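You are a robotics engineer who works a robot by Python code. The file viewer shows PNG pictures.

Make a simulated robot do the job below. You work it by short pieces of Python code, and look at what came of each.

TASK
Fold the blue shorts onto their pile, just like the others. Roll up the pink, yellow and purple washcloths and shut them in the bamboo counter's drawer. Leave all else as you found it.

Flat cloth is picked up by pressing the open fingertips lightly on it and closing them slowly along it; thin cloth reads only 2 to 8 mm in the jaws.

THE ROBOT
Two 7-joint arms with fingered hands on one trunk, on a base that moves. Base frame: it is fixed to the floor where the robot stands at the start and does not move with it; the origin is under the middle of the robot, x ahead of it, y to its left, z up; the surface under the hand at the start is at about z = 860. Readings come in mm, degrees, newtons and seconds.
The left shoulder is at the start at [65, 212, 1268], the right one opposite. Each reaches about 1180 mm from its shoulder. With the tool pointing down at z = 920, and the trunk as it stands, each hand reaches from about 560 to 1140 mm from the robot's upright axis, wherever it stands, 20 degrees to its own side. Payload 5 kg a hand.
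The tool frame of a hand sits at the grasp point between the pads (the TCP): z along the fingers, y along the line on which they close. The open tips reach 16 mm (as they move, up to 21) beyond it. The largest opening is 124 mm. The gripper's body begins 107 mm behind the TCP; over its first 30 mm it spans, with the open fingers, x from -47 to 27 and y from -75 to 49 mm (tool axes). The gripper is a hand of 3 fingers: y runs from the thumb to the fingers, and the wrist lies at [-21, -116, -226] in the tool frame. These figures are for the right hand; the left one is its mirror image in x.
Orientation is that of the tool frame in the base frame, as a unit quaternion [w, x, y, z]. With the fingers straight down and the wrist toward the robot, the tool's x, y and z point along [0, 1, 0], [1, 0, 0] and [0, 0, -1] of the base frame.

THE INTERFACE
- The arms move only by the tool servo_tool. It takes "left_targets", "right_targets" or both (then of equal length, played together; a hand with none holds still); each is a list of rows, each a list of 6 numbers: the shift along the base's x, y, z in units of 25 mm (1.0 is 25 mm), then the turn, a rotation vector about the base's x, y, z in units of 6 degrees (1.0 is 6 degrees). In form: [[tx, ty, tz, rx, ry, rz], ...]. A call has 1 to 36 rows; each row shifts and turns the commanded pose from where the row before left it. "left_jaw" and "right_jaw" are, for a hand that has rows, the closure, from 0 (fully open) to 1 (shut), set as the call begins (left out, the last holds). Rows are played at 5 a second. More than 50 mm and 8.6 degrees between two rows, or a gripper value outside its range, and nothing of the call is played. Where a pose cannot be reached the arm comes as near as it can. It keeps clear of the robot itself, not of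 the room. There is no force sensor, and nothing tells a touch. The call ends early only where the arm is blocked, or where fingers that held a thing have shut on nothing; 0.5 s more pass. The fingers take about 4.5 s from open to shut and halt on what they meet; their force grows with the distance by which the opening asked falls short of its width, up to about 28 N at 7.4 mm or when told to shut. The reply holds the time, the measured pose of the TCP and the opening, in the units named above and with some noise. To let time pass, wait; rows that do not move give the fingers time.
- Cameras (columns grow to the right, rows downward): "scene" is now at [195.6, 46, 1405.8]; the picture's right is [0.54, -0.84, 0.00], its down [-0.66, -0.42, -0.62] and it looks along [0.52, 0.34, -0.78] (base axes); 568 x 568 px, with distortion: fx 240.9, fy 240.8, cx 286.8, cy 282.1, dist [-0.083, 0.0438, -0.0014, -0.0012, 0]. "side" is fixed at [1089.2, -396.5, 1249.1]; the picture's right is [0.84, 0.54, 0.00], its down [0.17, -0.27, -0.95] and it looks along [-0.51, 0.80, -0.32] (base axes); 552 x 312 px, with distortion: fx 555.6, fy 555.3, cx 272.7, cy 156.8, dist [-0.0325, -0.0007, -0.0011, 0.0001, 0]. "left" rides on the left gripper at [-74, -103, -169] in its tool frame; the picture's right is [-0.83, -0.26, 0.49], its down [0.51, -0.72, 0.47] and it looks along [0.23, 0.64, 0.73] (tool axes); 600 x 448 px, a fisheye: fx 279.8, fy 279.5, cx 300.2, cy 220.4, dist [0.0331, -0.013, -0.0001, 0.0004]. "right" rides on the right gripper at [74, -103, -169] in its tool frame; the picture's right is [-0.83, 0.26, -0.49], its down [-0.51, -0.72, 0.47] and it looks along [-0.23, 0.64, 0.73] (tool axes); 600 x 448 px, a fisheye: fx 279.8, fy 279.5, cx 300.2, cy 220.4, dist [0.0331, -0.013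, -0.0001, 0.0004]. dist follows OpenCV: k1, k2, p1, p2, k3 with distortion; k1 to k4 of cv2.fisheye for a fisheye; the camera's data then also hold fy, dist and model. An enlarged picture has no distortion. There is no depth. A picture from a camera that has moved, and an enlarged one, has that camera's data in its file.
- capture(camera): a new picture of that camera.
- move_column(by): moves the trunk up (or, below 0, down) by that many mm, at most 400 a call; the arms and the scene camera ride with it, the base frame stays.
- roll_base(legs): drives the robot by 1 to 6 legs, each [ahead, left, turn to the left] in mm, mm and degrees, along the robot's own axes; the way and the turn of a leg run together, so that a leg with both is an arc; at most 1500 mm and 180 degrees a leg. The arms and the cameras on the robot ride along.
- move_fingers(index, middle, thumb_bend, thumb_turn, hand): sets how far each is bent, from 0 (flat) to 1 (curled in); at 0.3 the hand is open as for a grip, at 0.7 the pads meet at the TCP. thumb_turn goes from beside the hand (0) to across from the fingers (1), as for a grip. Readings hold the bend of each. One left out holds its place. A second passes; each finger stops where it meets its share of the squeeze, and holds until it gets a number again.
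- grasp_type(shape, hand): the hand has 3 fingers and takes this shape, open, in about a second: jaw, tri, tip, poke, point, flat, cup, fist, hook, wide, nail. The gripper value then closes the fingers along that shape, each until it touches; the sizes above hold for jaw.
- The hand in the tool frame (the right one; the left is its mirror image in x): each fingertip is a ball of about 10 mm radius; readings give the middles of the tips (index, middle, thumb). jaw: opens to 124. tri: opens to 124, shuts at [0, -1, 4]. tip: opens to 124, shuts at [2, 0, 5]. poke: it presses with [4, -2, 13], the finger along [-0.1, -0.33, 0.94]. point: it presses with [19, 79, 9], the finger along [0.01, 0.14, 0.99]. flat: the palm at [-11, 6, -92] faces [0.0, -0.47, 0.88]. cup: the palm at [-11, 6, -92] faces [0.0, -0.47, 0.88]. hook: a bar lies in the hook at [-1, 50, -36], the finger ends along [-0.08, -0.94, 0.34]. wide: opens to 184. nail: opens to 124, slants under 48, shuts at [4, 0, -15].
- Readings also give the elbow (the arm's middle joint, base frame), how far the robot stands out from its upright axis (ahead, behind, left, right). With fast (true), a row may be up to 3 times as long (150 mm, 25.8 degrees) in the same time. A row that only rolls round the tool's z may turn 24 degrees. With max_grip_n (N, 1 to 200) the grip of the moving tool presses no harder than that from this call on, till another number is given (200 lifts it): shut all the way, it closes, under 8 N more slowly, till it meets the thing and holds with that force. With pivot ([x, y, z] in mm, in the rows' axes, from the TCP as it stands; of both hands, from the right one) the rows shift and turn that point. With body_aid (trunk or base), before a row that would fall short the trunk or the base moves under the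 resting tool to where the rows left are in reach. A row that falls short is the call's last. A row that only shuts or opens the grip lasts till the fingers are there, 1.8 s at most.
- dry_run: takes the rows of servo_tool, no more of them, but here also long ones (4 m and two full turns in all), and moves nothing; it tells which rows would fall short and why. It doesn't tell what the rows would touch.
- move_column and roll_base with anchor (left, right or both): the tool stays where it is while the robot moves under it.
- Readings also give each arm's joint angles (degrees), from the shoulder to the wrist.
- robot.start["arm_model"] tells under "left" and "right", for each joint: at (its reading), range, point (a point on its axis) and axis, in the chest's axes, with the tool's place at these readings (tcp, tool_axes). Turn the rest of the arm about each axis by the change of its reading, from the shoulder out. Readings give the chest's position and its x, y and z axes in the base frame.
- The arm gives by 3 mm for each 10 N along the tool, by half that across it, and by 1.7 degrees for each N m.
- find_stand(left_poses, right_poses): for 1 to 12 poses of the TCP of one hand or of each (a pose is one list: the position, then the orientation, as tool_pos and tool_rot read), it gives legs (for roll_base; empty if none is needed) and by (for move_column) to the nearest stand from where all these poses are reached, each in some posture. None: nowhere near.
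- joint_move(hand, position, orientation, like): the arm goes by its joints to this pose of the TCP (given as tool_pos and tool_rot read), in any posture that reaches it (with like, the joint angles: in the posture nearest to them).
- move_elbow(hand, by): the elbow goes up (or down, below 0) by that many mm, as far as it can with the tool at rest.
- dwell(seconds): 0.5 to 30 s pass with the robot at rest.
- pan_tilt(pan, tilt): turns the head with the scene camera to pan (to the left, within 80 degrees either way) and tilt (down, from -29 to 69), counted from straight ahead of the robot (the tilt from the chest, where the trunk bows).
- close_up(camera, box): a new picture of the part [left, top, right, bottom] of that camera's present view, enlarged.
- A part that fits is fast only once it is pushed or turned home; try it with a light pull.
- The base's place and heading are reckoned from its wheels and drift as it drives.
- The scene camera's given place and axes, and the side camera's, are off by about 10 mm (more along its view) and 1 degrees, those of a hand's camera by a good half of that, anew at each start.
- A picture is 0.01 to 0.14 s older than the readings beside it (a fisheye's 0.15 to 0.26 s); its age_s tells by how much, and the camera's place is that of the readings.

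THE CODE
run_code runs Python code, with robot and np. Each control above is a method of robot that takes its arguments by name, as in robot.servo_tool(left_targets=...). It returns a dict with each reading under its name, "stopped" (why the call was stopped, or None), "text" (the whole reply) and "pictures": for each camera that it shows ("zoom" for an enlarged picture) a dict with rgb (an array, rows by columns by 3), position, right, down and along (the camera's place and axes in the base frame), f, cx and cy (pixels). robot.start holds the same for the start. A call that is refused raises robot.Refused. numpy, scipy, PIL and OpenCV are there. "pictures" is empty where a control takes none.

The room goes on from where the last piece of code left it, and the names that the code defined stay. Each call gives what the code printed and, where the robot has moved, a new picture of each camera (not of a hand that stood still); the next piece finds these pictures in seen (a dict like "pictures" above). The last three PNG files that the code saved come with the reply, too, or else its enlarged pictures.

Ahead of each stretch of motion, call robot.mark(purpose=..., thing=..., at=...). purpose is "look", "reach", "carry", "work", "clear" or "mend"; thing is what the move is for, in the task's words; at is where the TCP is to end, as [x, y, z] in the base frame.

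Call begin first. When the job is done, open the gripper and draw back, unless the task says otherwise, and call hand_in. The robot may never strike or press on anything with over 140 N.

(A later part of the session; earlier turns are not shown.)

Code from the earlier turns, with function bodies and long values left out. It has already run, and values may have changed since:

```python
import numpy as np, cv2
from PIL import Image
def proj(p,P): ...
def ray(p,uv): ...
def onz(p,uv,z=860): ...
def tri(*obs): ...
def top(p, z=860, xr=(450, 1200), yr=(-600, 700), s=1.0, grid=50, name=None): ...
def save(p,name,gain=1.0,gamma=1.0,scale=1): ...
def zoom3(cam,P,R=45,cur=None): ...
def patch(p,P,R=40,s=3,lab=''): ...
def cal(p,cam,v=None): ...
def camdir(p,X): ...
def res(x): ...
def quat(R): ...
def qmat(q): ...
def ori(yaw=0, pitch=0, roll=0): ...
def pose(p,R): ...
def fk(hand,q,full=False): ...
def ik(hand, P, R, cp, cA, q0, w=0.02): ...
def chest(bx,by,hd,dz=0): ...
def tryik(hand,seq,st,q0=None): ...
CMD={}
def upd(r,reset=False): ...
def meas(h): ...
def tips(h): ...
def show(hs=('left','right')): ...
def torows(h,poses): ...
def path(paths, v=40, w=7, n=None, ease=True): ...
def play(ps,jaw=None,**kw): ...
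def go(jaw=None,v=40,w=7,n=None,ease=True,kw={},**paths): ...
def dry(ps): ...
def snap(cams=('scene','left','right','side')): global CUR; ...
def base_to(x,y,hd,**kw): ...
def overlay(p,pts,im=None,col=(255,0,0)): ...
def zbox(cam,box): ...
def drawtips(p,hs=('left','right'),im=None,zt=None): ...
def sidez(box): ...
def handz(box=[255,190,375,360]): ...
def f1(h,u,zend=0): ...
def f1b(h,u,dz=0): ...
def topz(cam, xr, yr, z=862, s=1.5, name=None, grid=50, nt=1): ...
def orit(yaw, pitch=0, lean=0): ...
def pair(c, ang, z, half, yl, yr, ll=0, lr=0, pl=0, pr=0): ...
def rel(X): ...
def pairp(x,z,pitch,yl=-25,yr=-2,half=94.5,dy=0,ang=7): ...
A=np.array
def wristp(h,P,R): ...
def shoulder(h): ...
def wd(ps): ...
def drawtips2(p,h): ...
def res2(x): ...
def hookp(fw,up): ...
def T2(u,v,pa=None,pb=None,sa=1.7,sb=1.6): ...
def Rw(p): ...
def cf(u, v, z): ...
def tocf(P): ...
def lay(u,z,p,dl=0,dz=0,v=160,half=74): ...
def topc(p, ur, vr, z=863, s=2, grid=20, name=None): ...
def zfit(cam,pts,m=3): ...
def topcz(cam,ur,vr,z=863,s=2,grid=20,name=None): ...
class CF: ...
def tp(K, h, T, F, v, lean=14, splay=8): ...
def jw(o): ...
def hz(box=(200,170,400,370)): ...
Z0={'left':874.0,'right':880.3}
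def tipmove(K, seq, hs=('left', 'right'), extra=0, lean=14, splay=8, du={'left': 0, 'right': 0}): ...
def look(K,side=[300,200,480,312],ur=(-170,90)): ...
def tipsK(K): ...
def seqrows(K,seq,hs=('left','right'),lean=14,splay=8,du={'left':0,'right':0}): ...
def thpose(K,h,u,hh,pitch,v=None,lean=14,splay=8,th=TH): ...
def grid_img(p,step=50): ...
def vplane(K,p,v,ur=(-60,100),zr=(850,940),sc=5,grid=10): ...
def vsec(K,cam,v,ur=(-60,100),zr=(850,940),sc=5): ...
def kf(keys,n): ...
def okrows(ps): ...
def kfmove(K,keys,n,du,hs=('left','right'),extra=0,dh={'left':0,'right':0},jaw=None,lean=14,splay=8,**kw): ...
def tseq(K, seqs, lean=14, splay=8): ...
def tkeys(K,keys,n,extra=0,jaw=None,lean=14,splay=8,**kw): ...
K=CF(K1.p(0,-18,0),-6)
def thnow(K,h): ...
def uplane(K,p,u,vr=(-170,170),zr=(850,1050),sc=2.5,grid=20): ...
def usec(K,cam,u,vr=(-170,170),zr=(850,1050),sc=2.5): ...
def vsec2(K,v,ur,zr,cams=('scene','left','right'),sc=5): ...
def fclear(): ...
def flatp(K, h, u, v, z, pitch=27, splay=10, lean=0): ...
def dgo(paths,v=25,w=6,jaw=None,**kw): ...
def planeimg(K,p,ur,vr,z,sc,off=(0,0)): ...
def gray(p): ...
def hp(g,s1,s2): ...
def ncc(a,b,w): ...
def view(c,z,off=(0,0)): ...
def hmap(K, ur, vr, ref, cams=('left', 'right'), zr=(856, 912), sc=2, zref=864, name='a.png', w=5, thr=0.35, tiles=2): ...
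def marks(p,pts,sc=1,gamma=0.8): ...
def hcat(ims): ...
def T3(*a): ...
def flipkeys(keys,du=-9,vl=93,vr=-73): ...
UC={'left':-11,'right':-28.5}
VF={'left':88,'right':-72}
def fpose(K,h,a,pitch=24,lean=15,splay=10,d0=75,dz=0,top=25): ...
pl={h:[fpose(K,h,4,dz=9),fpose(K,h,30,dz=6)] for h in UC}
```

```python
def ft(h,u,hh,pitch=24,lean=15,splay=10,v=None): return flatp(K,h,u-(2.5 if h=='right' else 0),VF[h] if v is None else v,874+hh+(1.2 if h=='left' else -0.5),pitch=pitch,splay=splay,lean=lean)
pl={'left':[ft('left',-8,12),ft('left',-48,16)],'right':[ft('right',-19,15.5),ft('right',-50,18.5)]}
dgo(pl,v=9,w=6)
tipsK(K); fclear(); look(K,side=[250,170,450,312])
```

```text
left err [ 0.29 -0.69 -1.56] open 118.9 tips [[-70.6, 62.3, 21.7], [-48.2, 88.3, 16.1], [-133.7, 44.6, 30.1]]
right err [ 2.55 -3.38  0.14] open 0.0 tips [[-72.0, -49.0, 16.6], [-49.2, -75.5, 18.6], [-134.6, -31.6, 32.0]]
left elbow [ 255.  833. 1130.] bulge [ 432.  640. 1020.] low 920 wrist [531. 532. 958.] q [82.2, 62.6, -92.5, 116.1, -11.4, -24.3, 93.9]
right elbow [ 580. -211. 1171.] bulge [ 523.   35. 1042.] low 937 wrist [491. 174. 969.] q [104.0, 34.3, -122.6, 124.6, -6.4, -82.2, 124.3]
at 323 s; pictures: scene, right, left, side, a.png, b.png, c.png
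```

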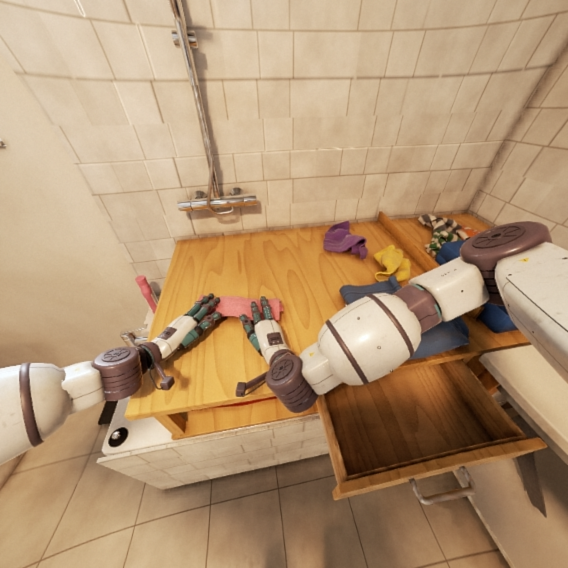

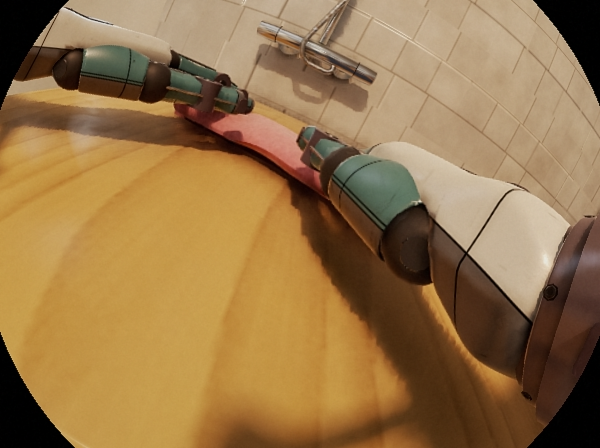

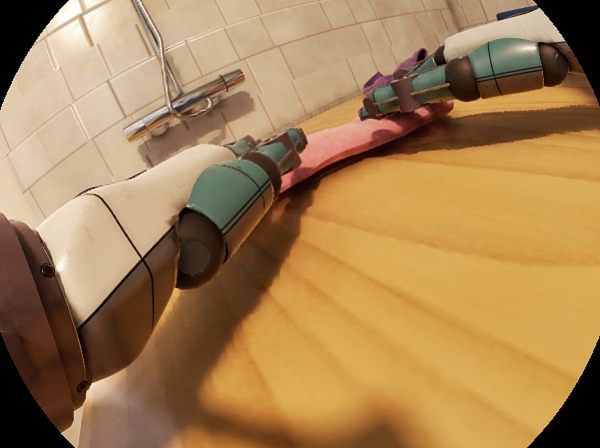

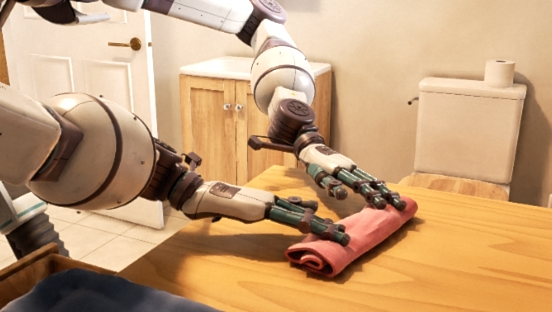

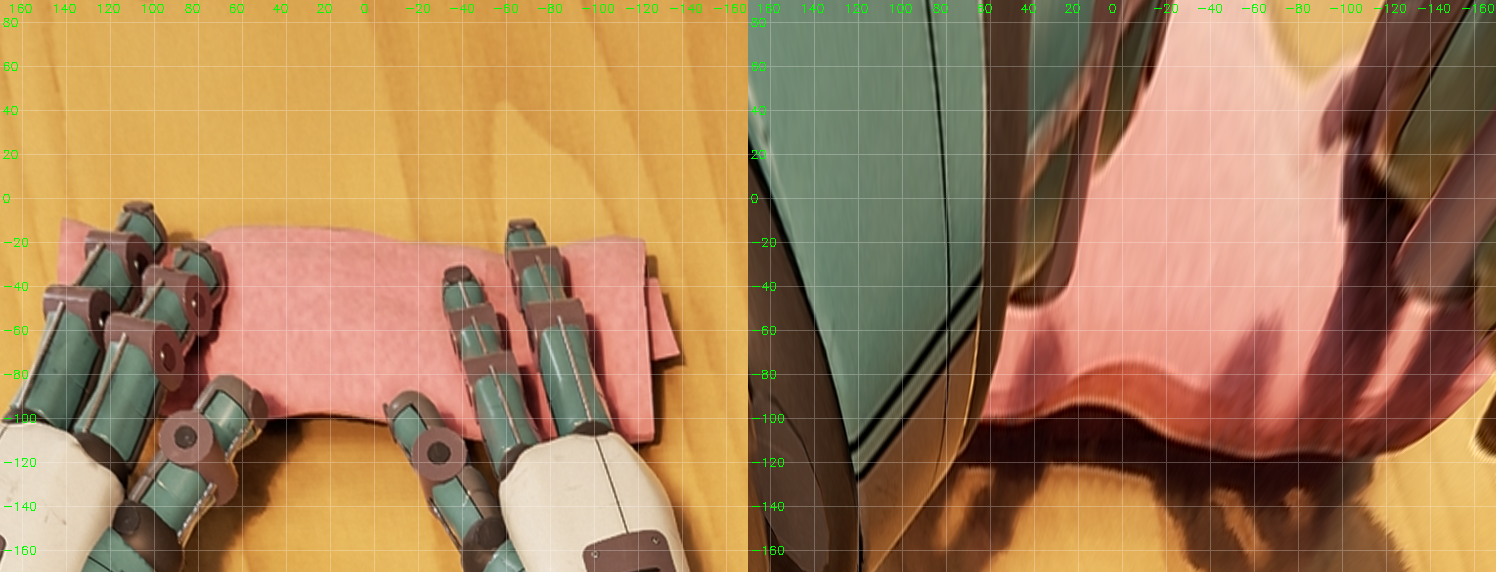

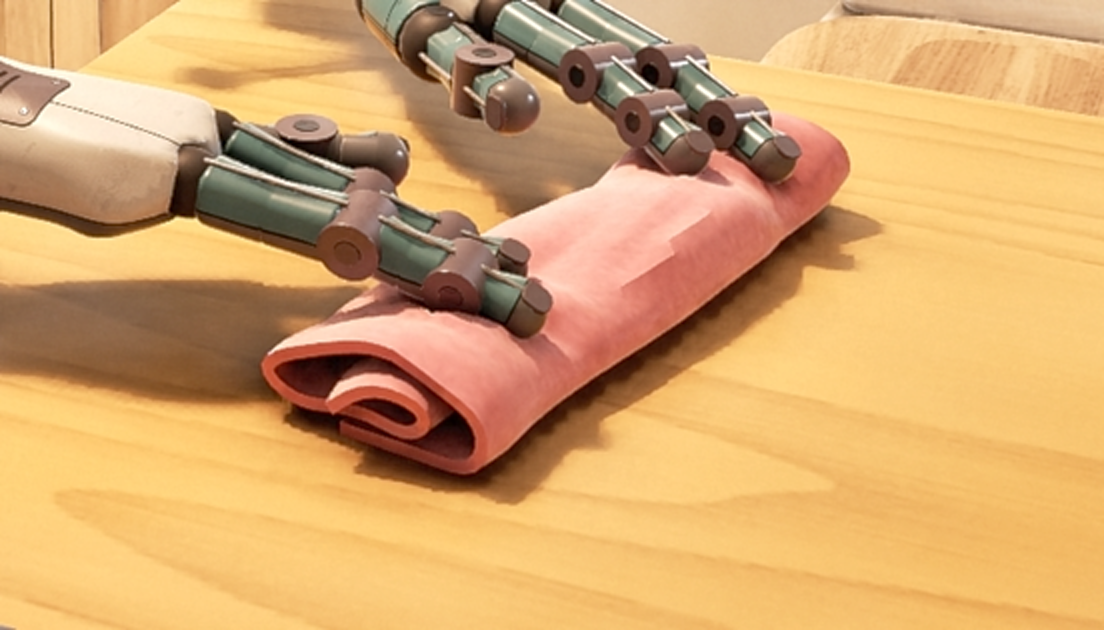

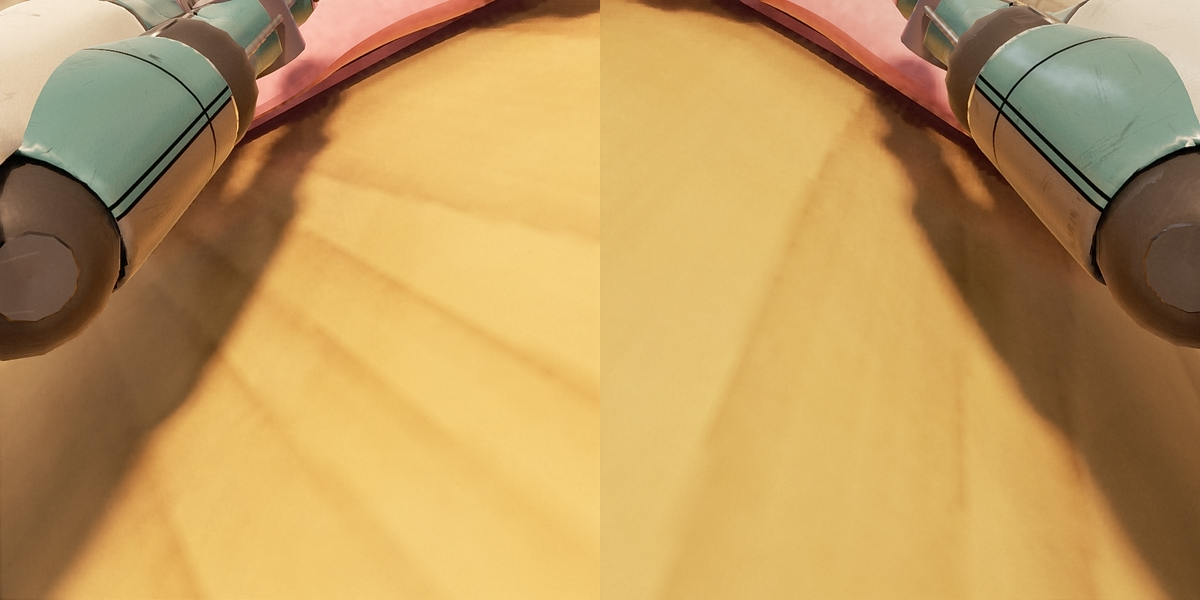

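```python
pl={'left':[ft('left',-62,16),ft('left',-98,15)],'right':[ft('right',-64,16),ft('right',-104,15)]}
dgo(pl,v=10,w=6)
tipsK(K); fclear(); look(K,side=[230,170,430,312],ur=(-220,40))
```

```text
left err [-0.09 -0.62 -1.06] open 118.9 tips [[-120.9, 62.3, 21.2], [-98.6, 88.3, 15.6], [-184.1, 44.6, 29.6]]
right err [ 2.66 -3.82 -0.06] open 0.0 tips [[-126.2, -49.3, 14.8], [-103.0, -76.1, 14.8], [-188.4, -32.3, 28.4]]
left elbow [ 216.  846. 1132.] bulge [ 385.  648. 1020.] low 920 wrist [481. 537. 957.] q [77.4, 67.0, -90.5, 121.8, -15.9, -25.7, 95.5]
right elbow [ 580. -199. 1148.] bulge [ 489.   43. 1031.] low 929 wrist [438. 178. 965.] q [101.1, 32.7, -123.3, 129.2, -8.7, -89.6, 124.4]
at 324 s; pictures: scene, right, left, side, a.png, b.png, c.png
```

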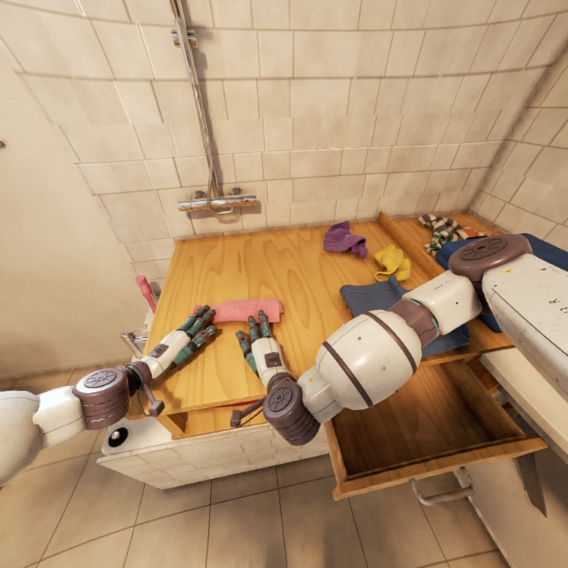

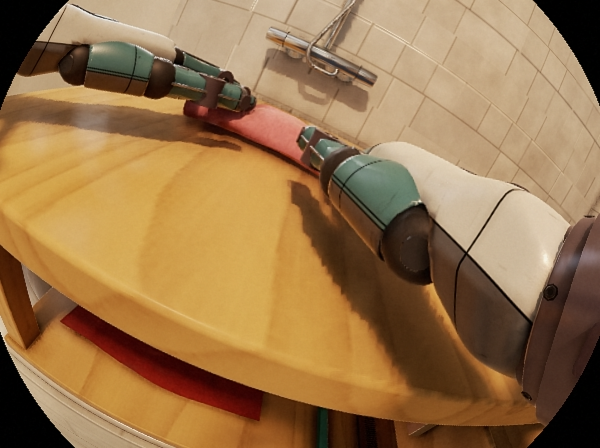

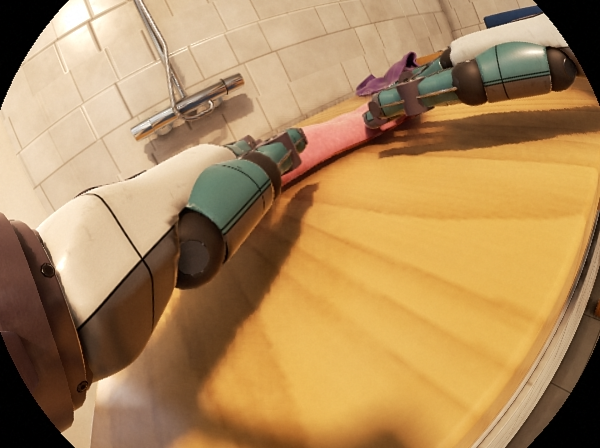

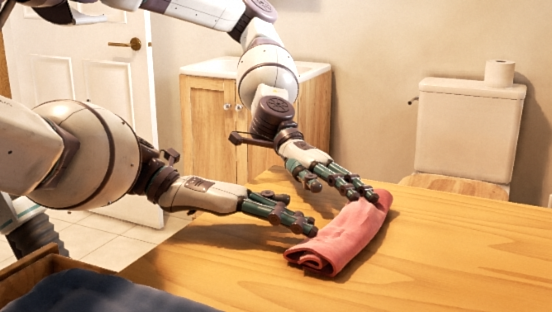

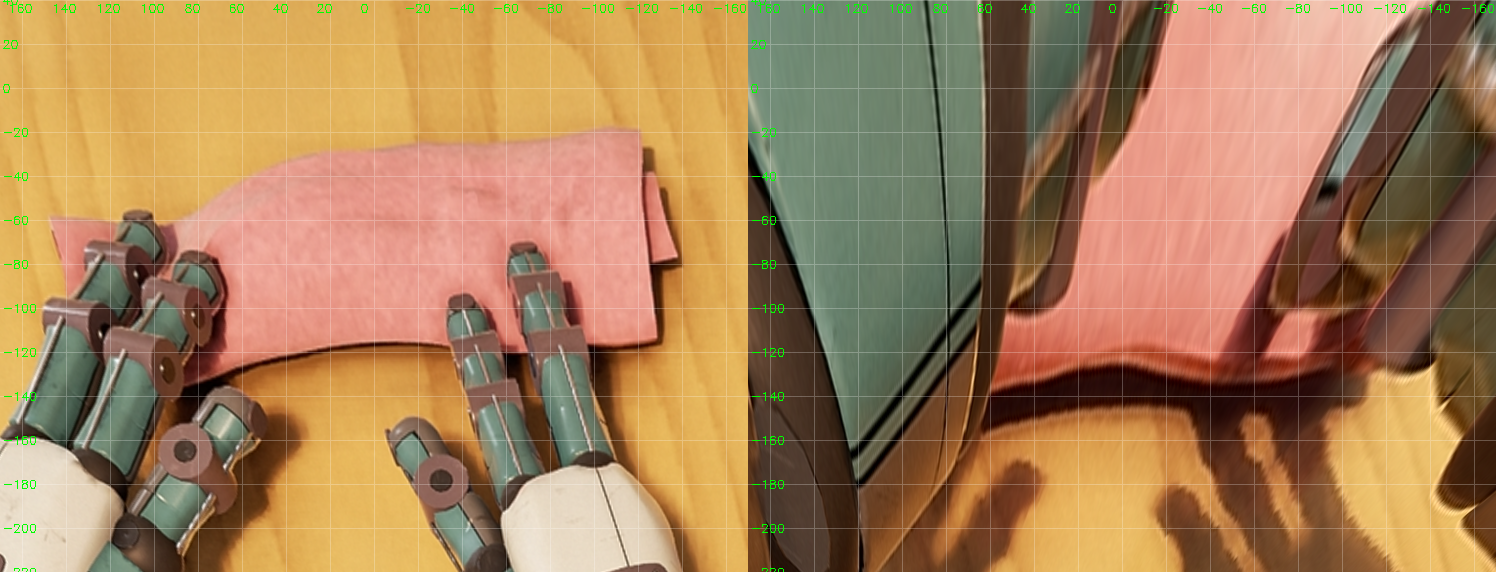

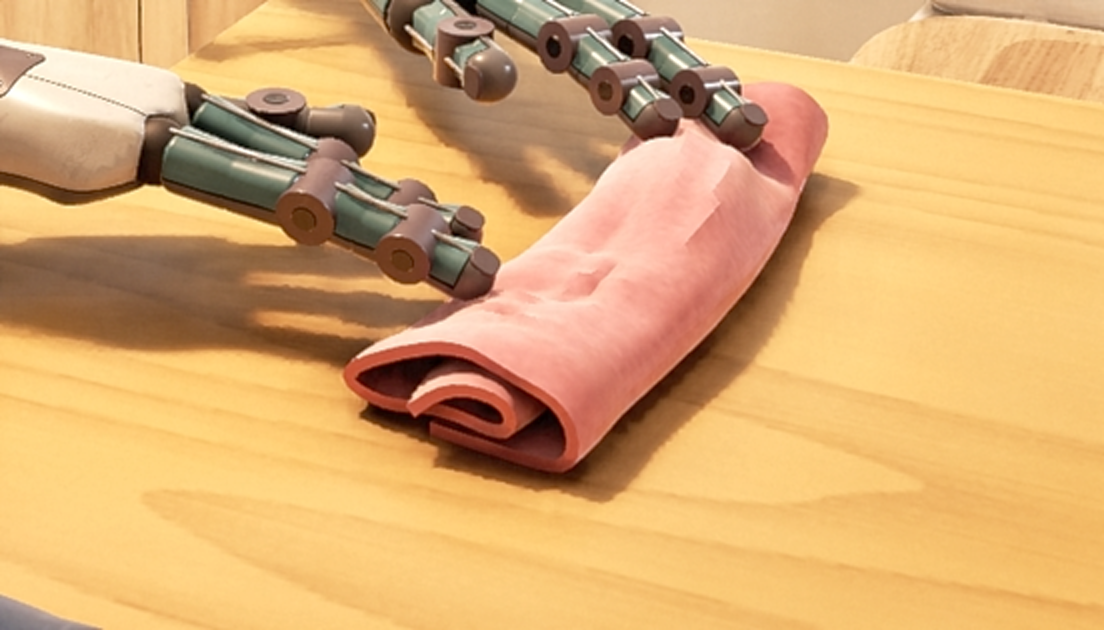

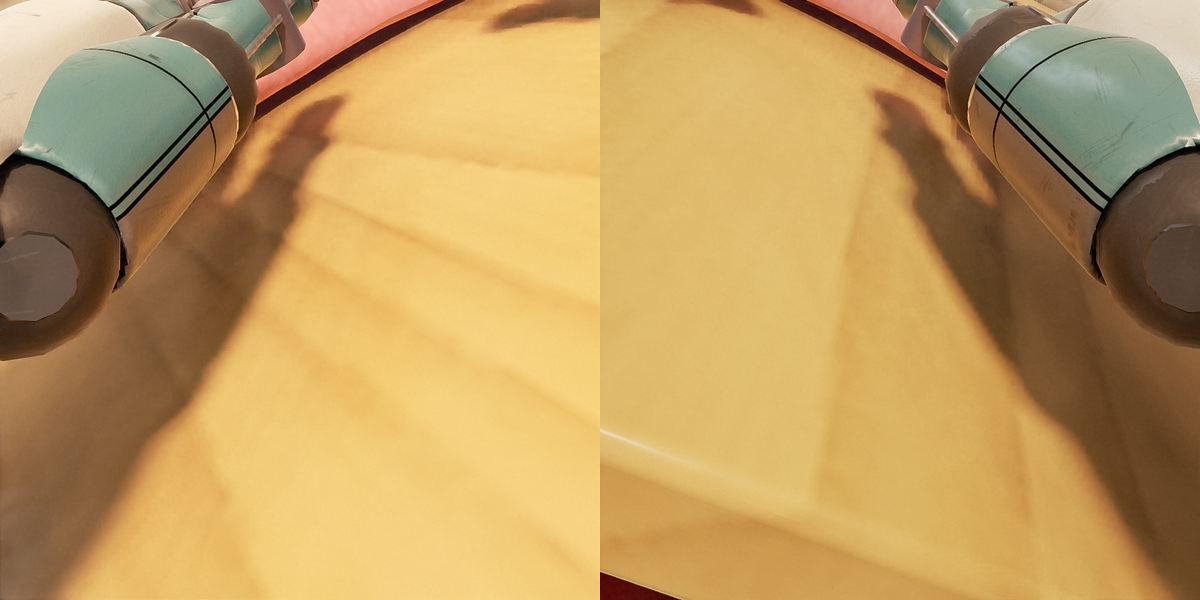

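```python
tgt={'left':(K.p(-100,92,950),K.R('left',12,10,7)),'right':(K.p(-82,-74,956),K.R('right',12,10,7))}
pl={h:[(CMD[h][0]+A([0,0,35.]),CMD[h][1]),tgt[h]] for h in tgt}
robot.mark(purpose='reach',thing='pink washcloth',at=tgt['left'][0].tolist())
dgo(pl,v=30,w=6)
C=snap(); a=K.top('scene',ur=(-220,40),sc=2.2); b=K.top('left',ur=(-220,40),sc=2.2); Image.fromarray(np.hstack([a,b])).save('a.png')
save(zbox('side',[250,170,430,300]),'b.png',scale=2,gamma=0.8)
fclear()
```

```text
left elbow [ 330.  820. 1249.] bulge [ 514.  617. 1178.] low 1089 wrist [ 617.  502. 1138.] q [112.9, 57.7, -104.6, 116.5, 41.2, -36.9, 65.9]
right elbow [ 578. -238. 1278.] bulge [ 595.   32. 1193.] low 1100 wrist [ 605.  184. 1146.] q [118.1, 38.5, -110.4, 121.6, 29.6, -72.7, 108.4]
at 327 s; pictures: scene, right, left, side, a.png, b.png
```

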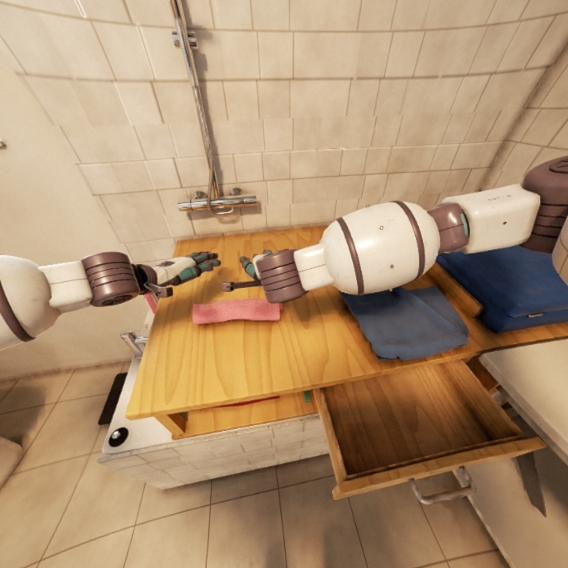

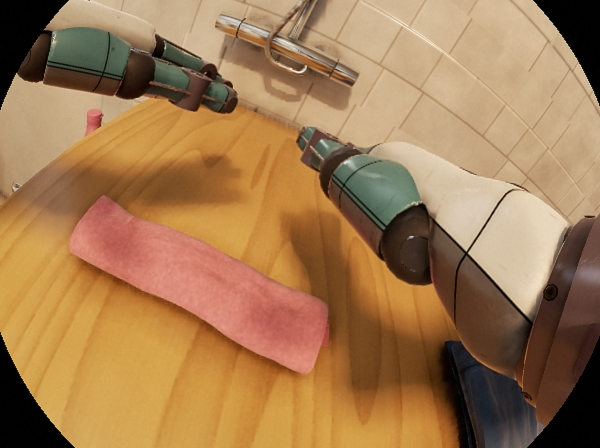

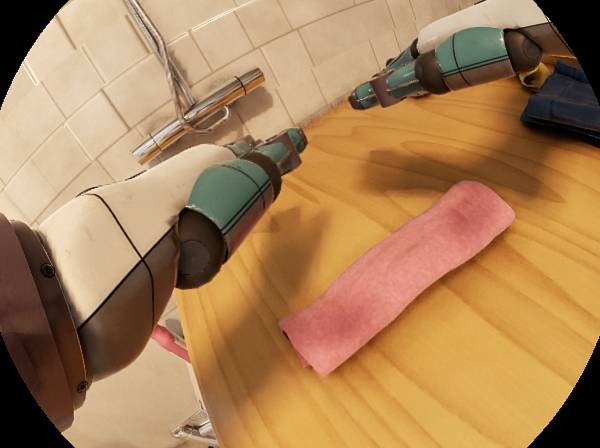

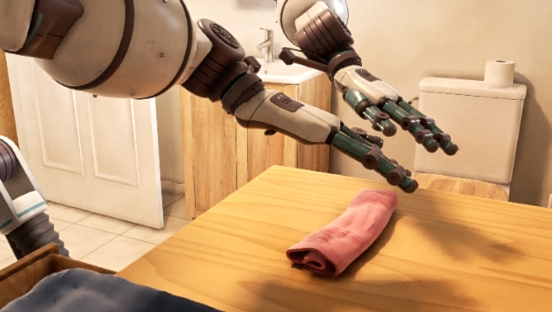

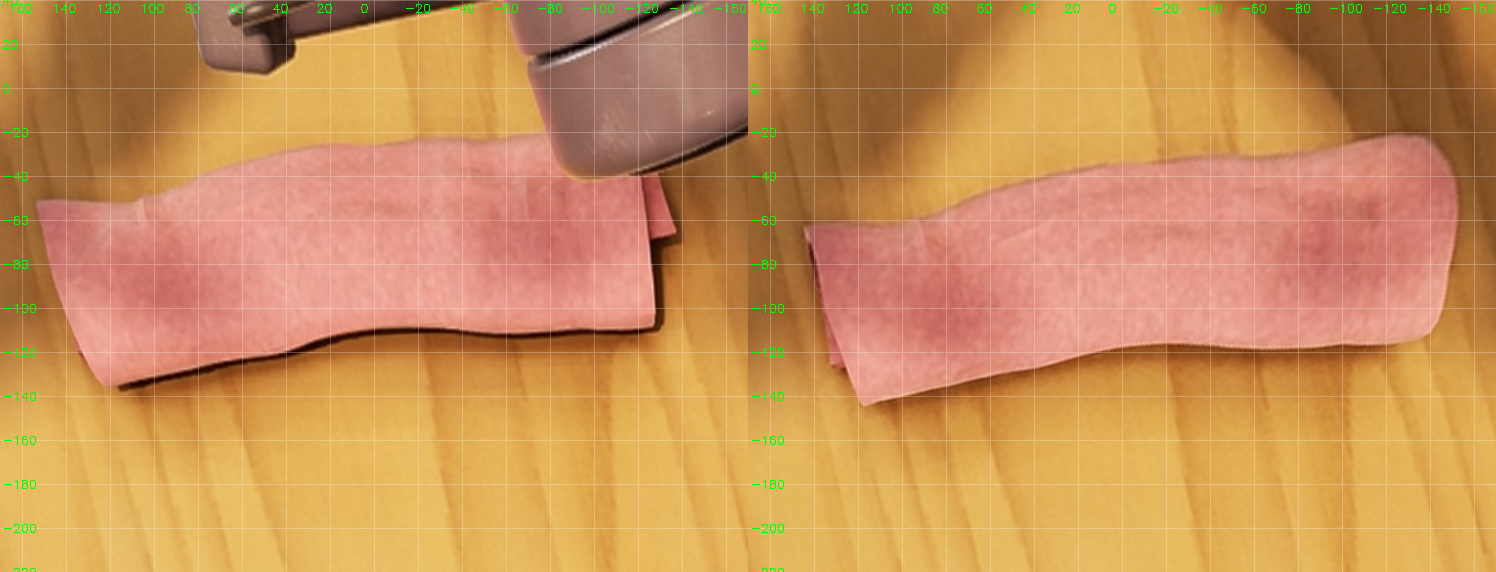

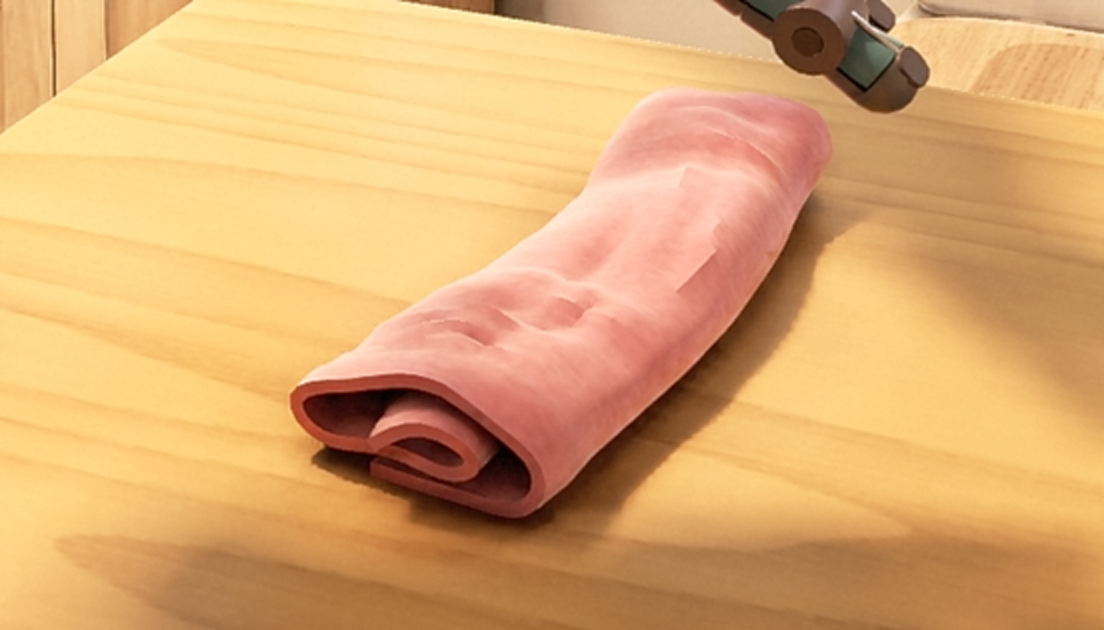

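```python
O=K.p(-92.5,8,0); K=CF(O,2)
LS=dict(lean=8,splay=6)
VG={'left':68,'right':-64}
def gp(h,Tu,Th,Fu,Fh,v=None): return tp(K,h,(Tu-(2.5 if h=='right' else 0),Z0[h]+Th),(Fu-(2.5 if h=='right' else 0),Z0[h]+Fh),VG[h] if v is None else v,**LS)
robot.mark(purpose='reach',thing='pink washcloth',at=gp('left',-55,-1,55,-1)[0][0].tolist())
for h in ('left','right'):
    r=upd(robot.grasp_type(shape='jaw',hand=h)); print(h,r[h+'_bend'],r[h+'_opening'])
pl={h:[gp(h,-56,35,56,35)[0],gp(h,-56,4,56,4)[0]] for h in VG}
dgo(pl,v=14,w=6,jaw={h:jw(94) for h in VG})
tipsK(K); fclear(); look(K,side=[250,170,430,300],ur=(-120,120))
```

```text
left [0.29, 0.29, 0.32, 0.91] 120.1
right [0.3, 0.29, 0.32, 0.91] 118.2
left err [ 0.03 -0.29 -0.67] open 95.0 tips [[56.4, 54.4, 4.5], [58.7, 77.9, 0.9], [-56.5, 73.1, 3.1]]
right err [ 2.48 -4.12  0.63] open 95.0 tips [[56.4, -53.8, 4.9], [58.8, -76.9, 2.6], [-56.6, -74.3, 4.1]]
left elbow [ 381.  787. 1234.] bulge [ 550.  576. 1149.] low 1055 wrist [ 645.  457. 1101.] q [111.0, 50.4, -106.3, 111.9, 46.7, -47.6, 72.2]
right elbow [ 587. -220. 1258.] bulge [ 630.   43. 1163.] low 1067 wrist [ 655.  192. 1109.] q [115.6, 36.0, -111.1, 113.0, 41.7, -61.3, 97.2]
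at 331 s; pictures: scene, right, left, side, a.png, b.png, c.png
```

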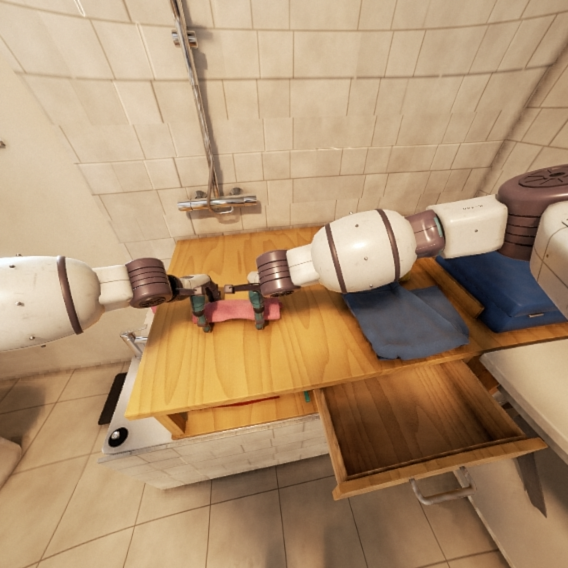

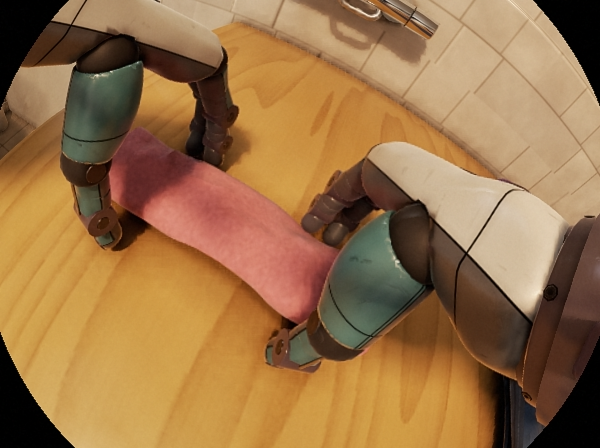

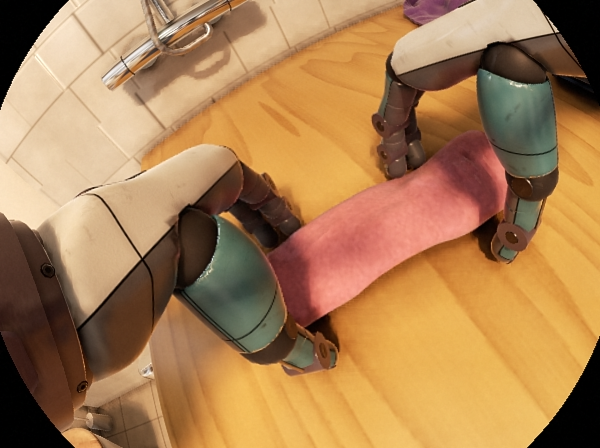

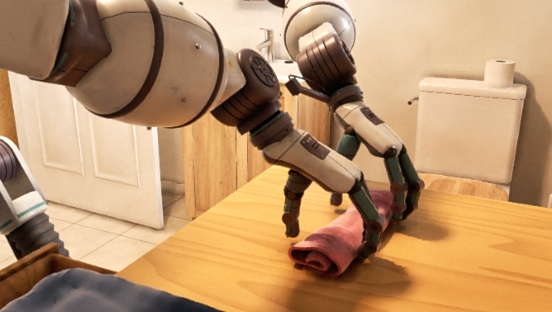

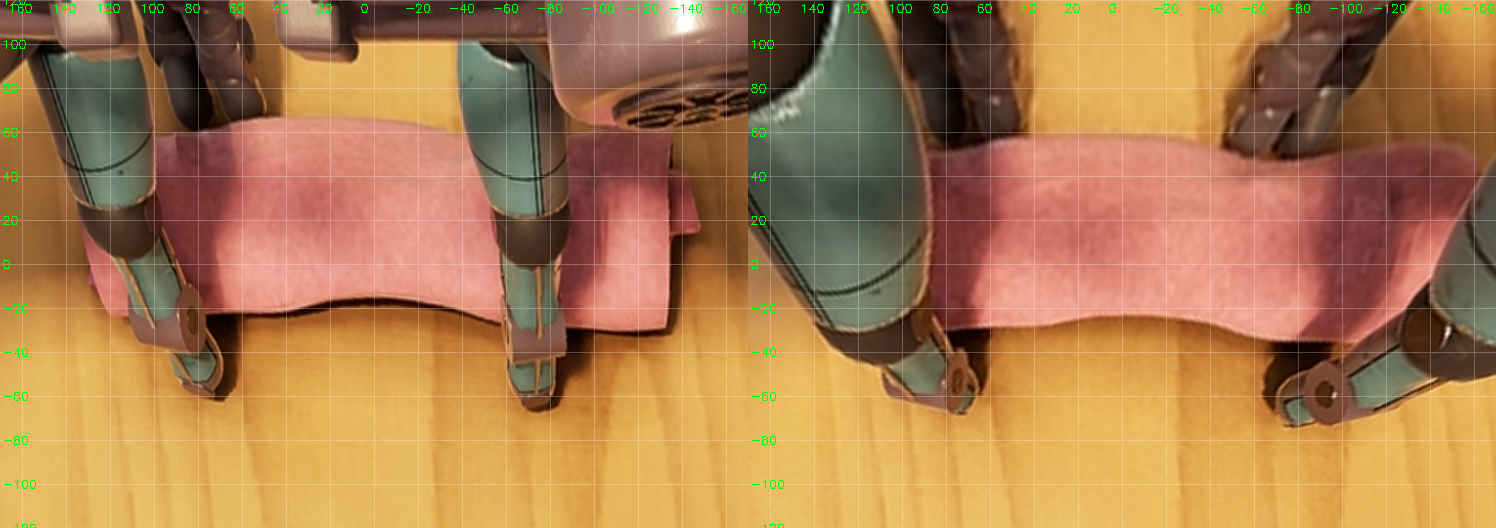

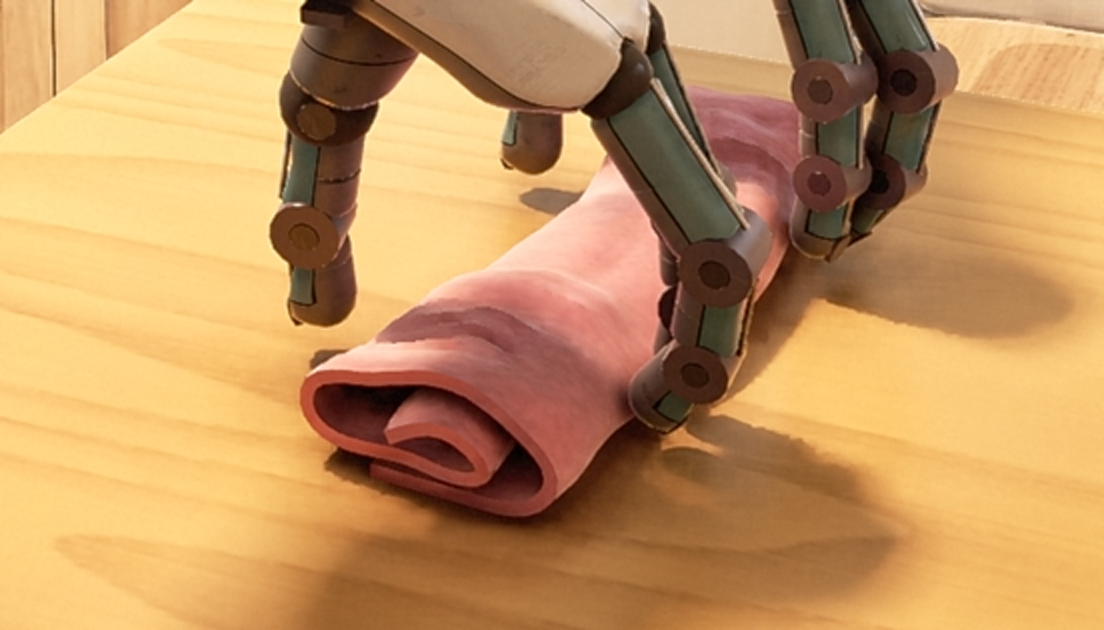

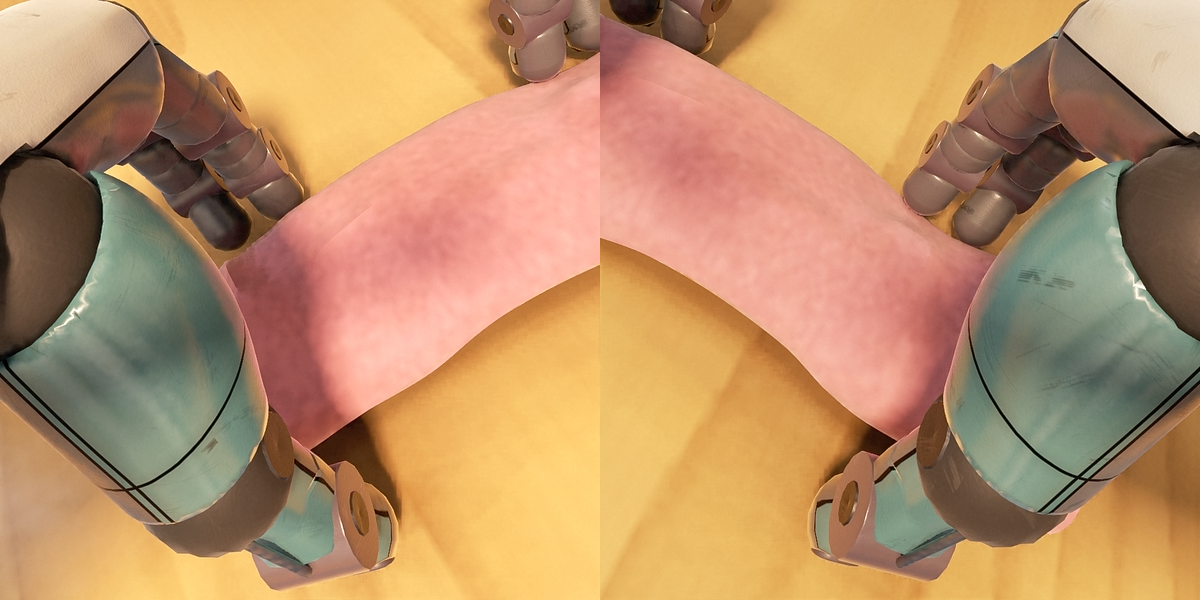

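```python
robot.mark(purpose='work',thing='pink washcloth',at=CMD['left'][0].tolist())
ps={h:[gp(h,-34,4.5,34,3.5)[0]]*10 for h in VG}
play(ps,jaw={h:jw(46) for h in VG})
tipsK(K); look(K,side=[250,170,430,300],ur=(-120,120))
```

```text
left err [-0.03 -0.19 -1.06] open 26.6 tips [[20.4, 58.5, 3.0], [23.1, 80.5, -0.2], [-23.3, 69.9, 4.3]]
right err [ 2.32 -3.92  0.64] open 28.9 tips [[22.0, -57.6, 5.4], [24.7, -79.9, 2.3], [-23.8, -70.6, 6.1]]
at 333 s; pictures: scene, right, left, side, a.png, b.png, c.png
```

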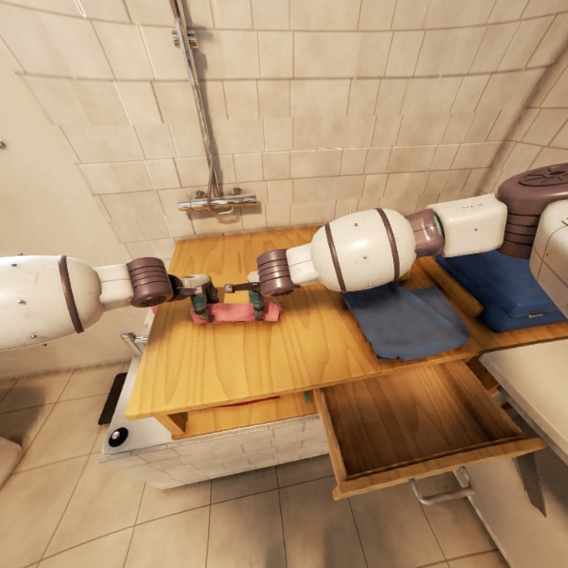

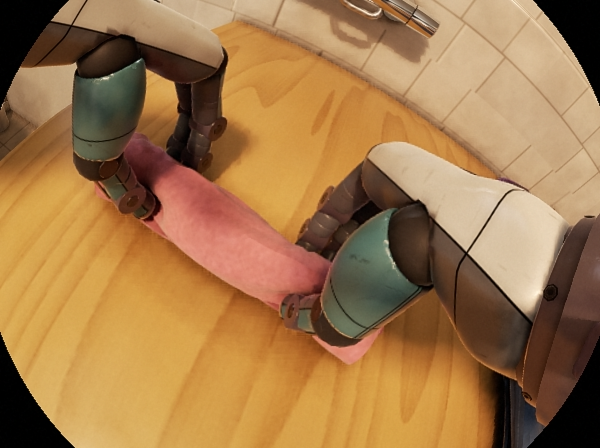

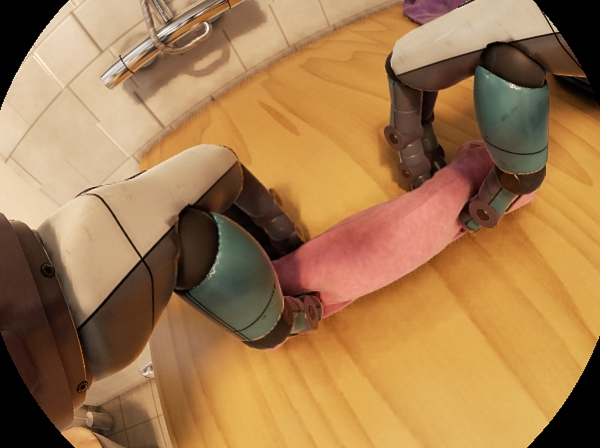

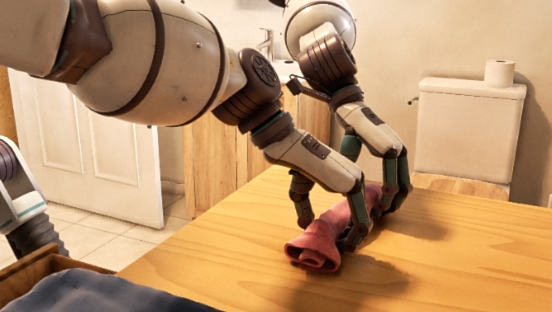

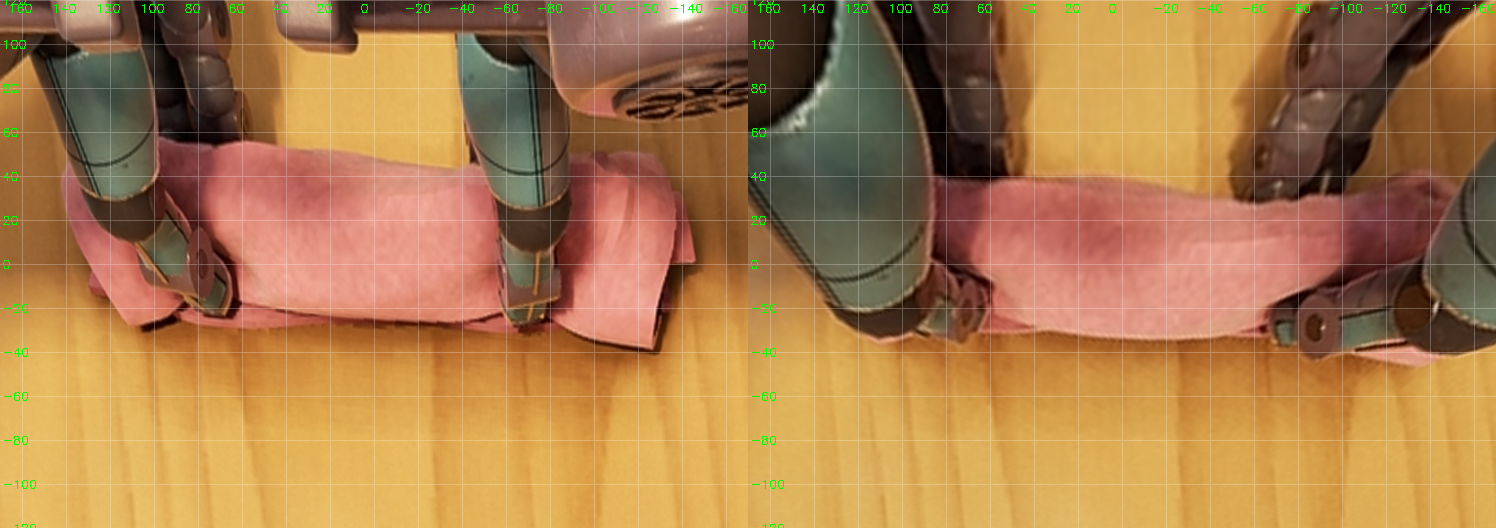

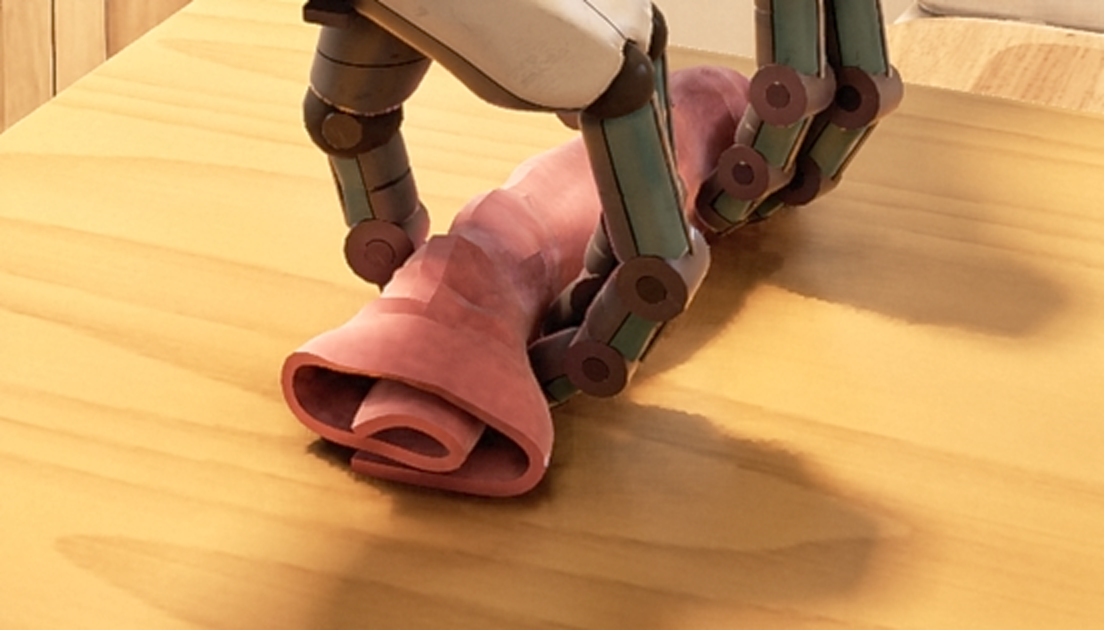

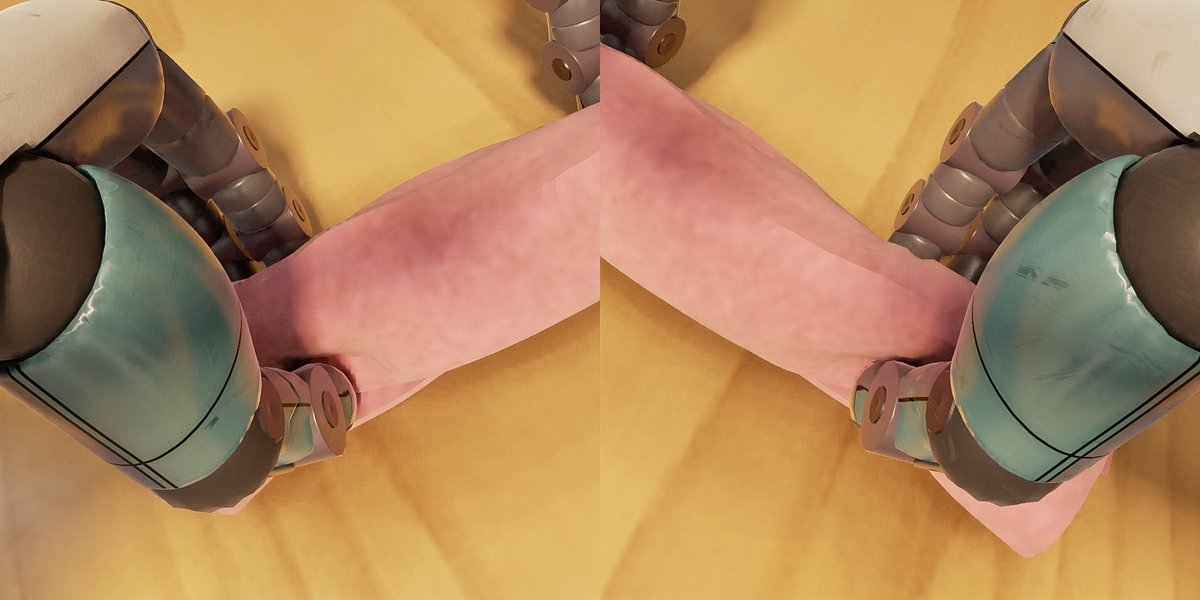

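```python
VG2={'left':106,'right':-105}
robot.mark(purpose='reach',thing='pink washcloth',at=gp('left',-60,5,48,5,v=VG2['left'])[0][0].tolist())
ps={}
for h in VG:
    a=gp(h,-34,6,34,5)[0]; seq=[a]*7
    for s in (0.05,0.15,0.35,0.6,0.85,1,1):
        seq.append(gp(h,-56-7*s,6,56-7*s,5,v=VG[h]+(VG2[h]-VG[h])*s)[0])
    ps[h]=seq
play(ps,jaw={h:jw(94) for h in VG})
tipsK(K); look(K,side=[250,170,430,300],ur=(-120,120))
```

```text
left err [ 0.01 -0.52 -0.86] open 94.2 tips [[49.0, 90.3, 5.2], [50.6, 114.2, 2.2], [-64.1, 110.5, 4.4]]
right err [ 1.81 -3.6   0.14] open 91.6 tips [[48.4, -94.5, 6.1], [50.2, -118.3, 2.8], [-65.3, -114.9, 7.3]]
at 336 s; pictures: scene, right, left, side, a.png, b.png, c.png
```

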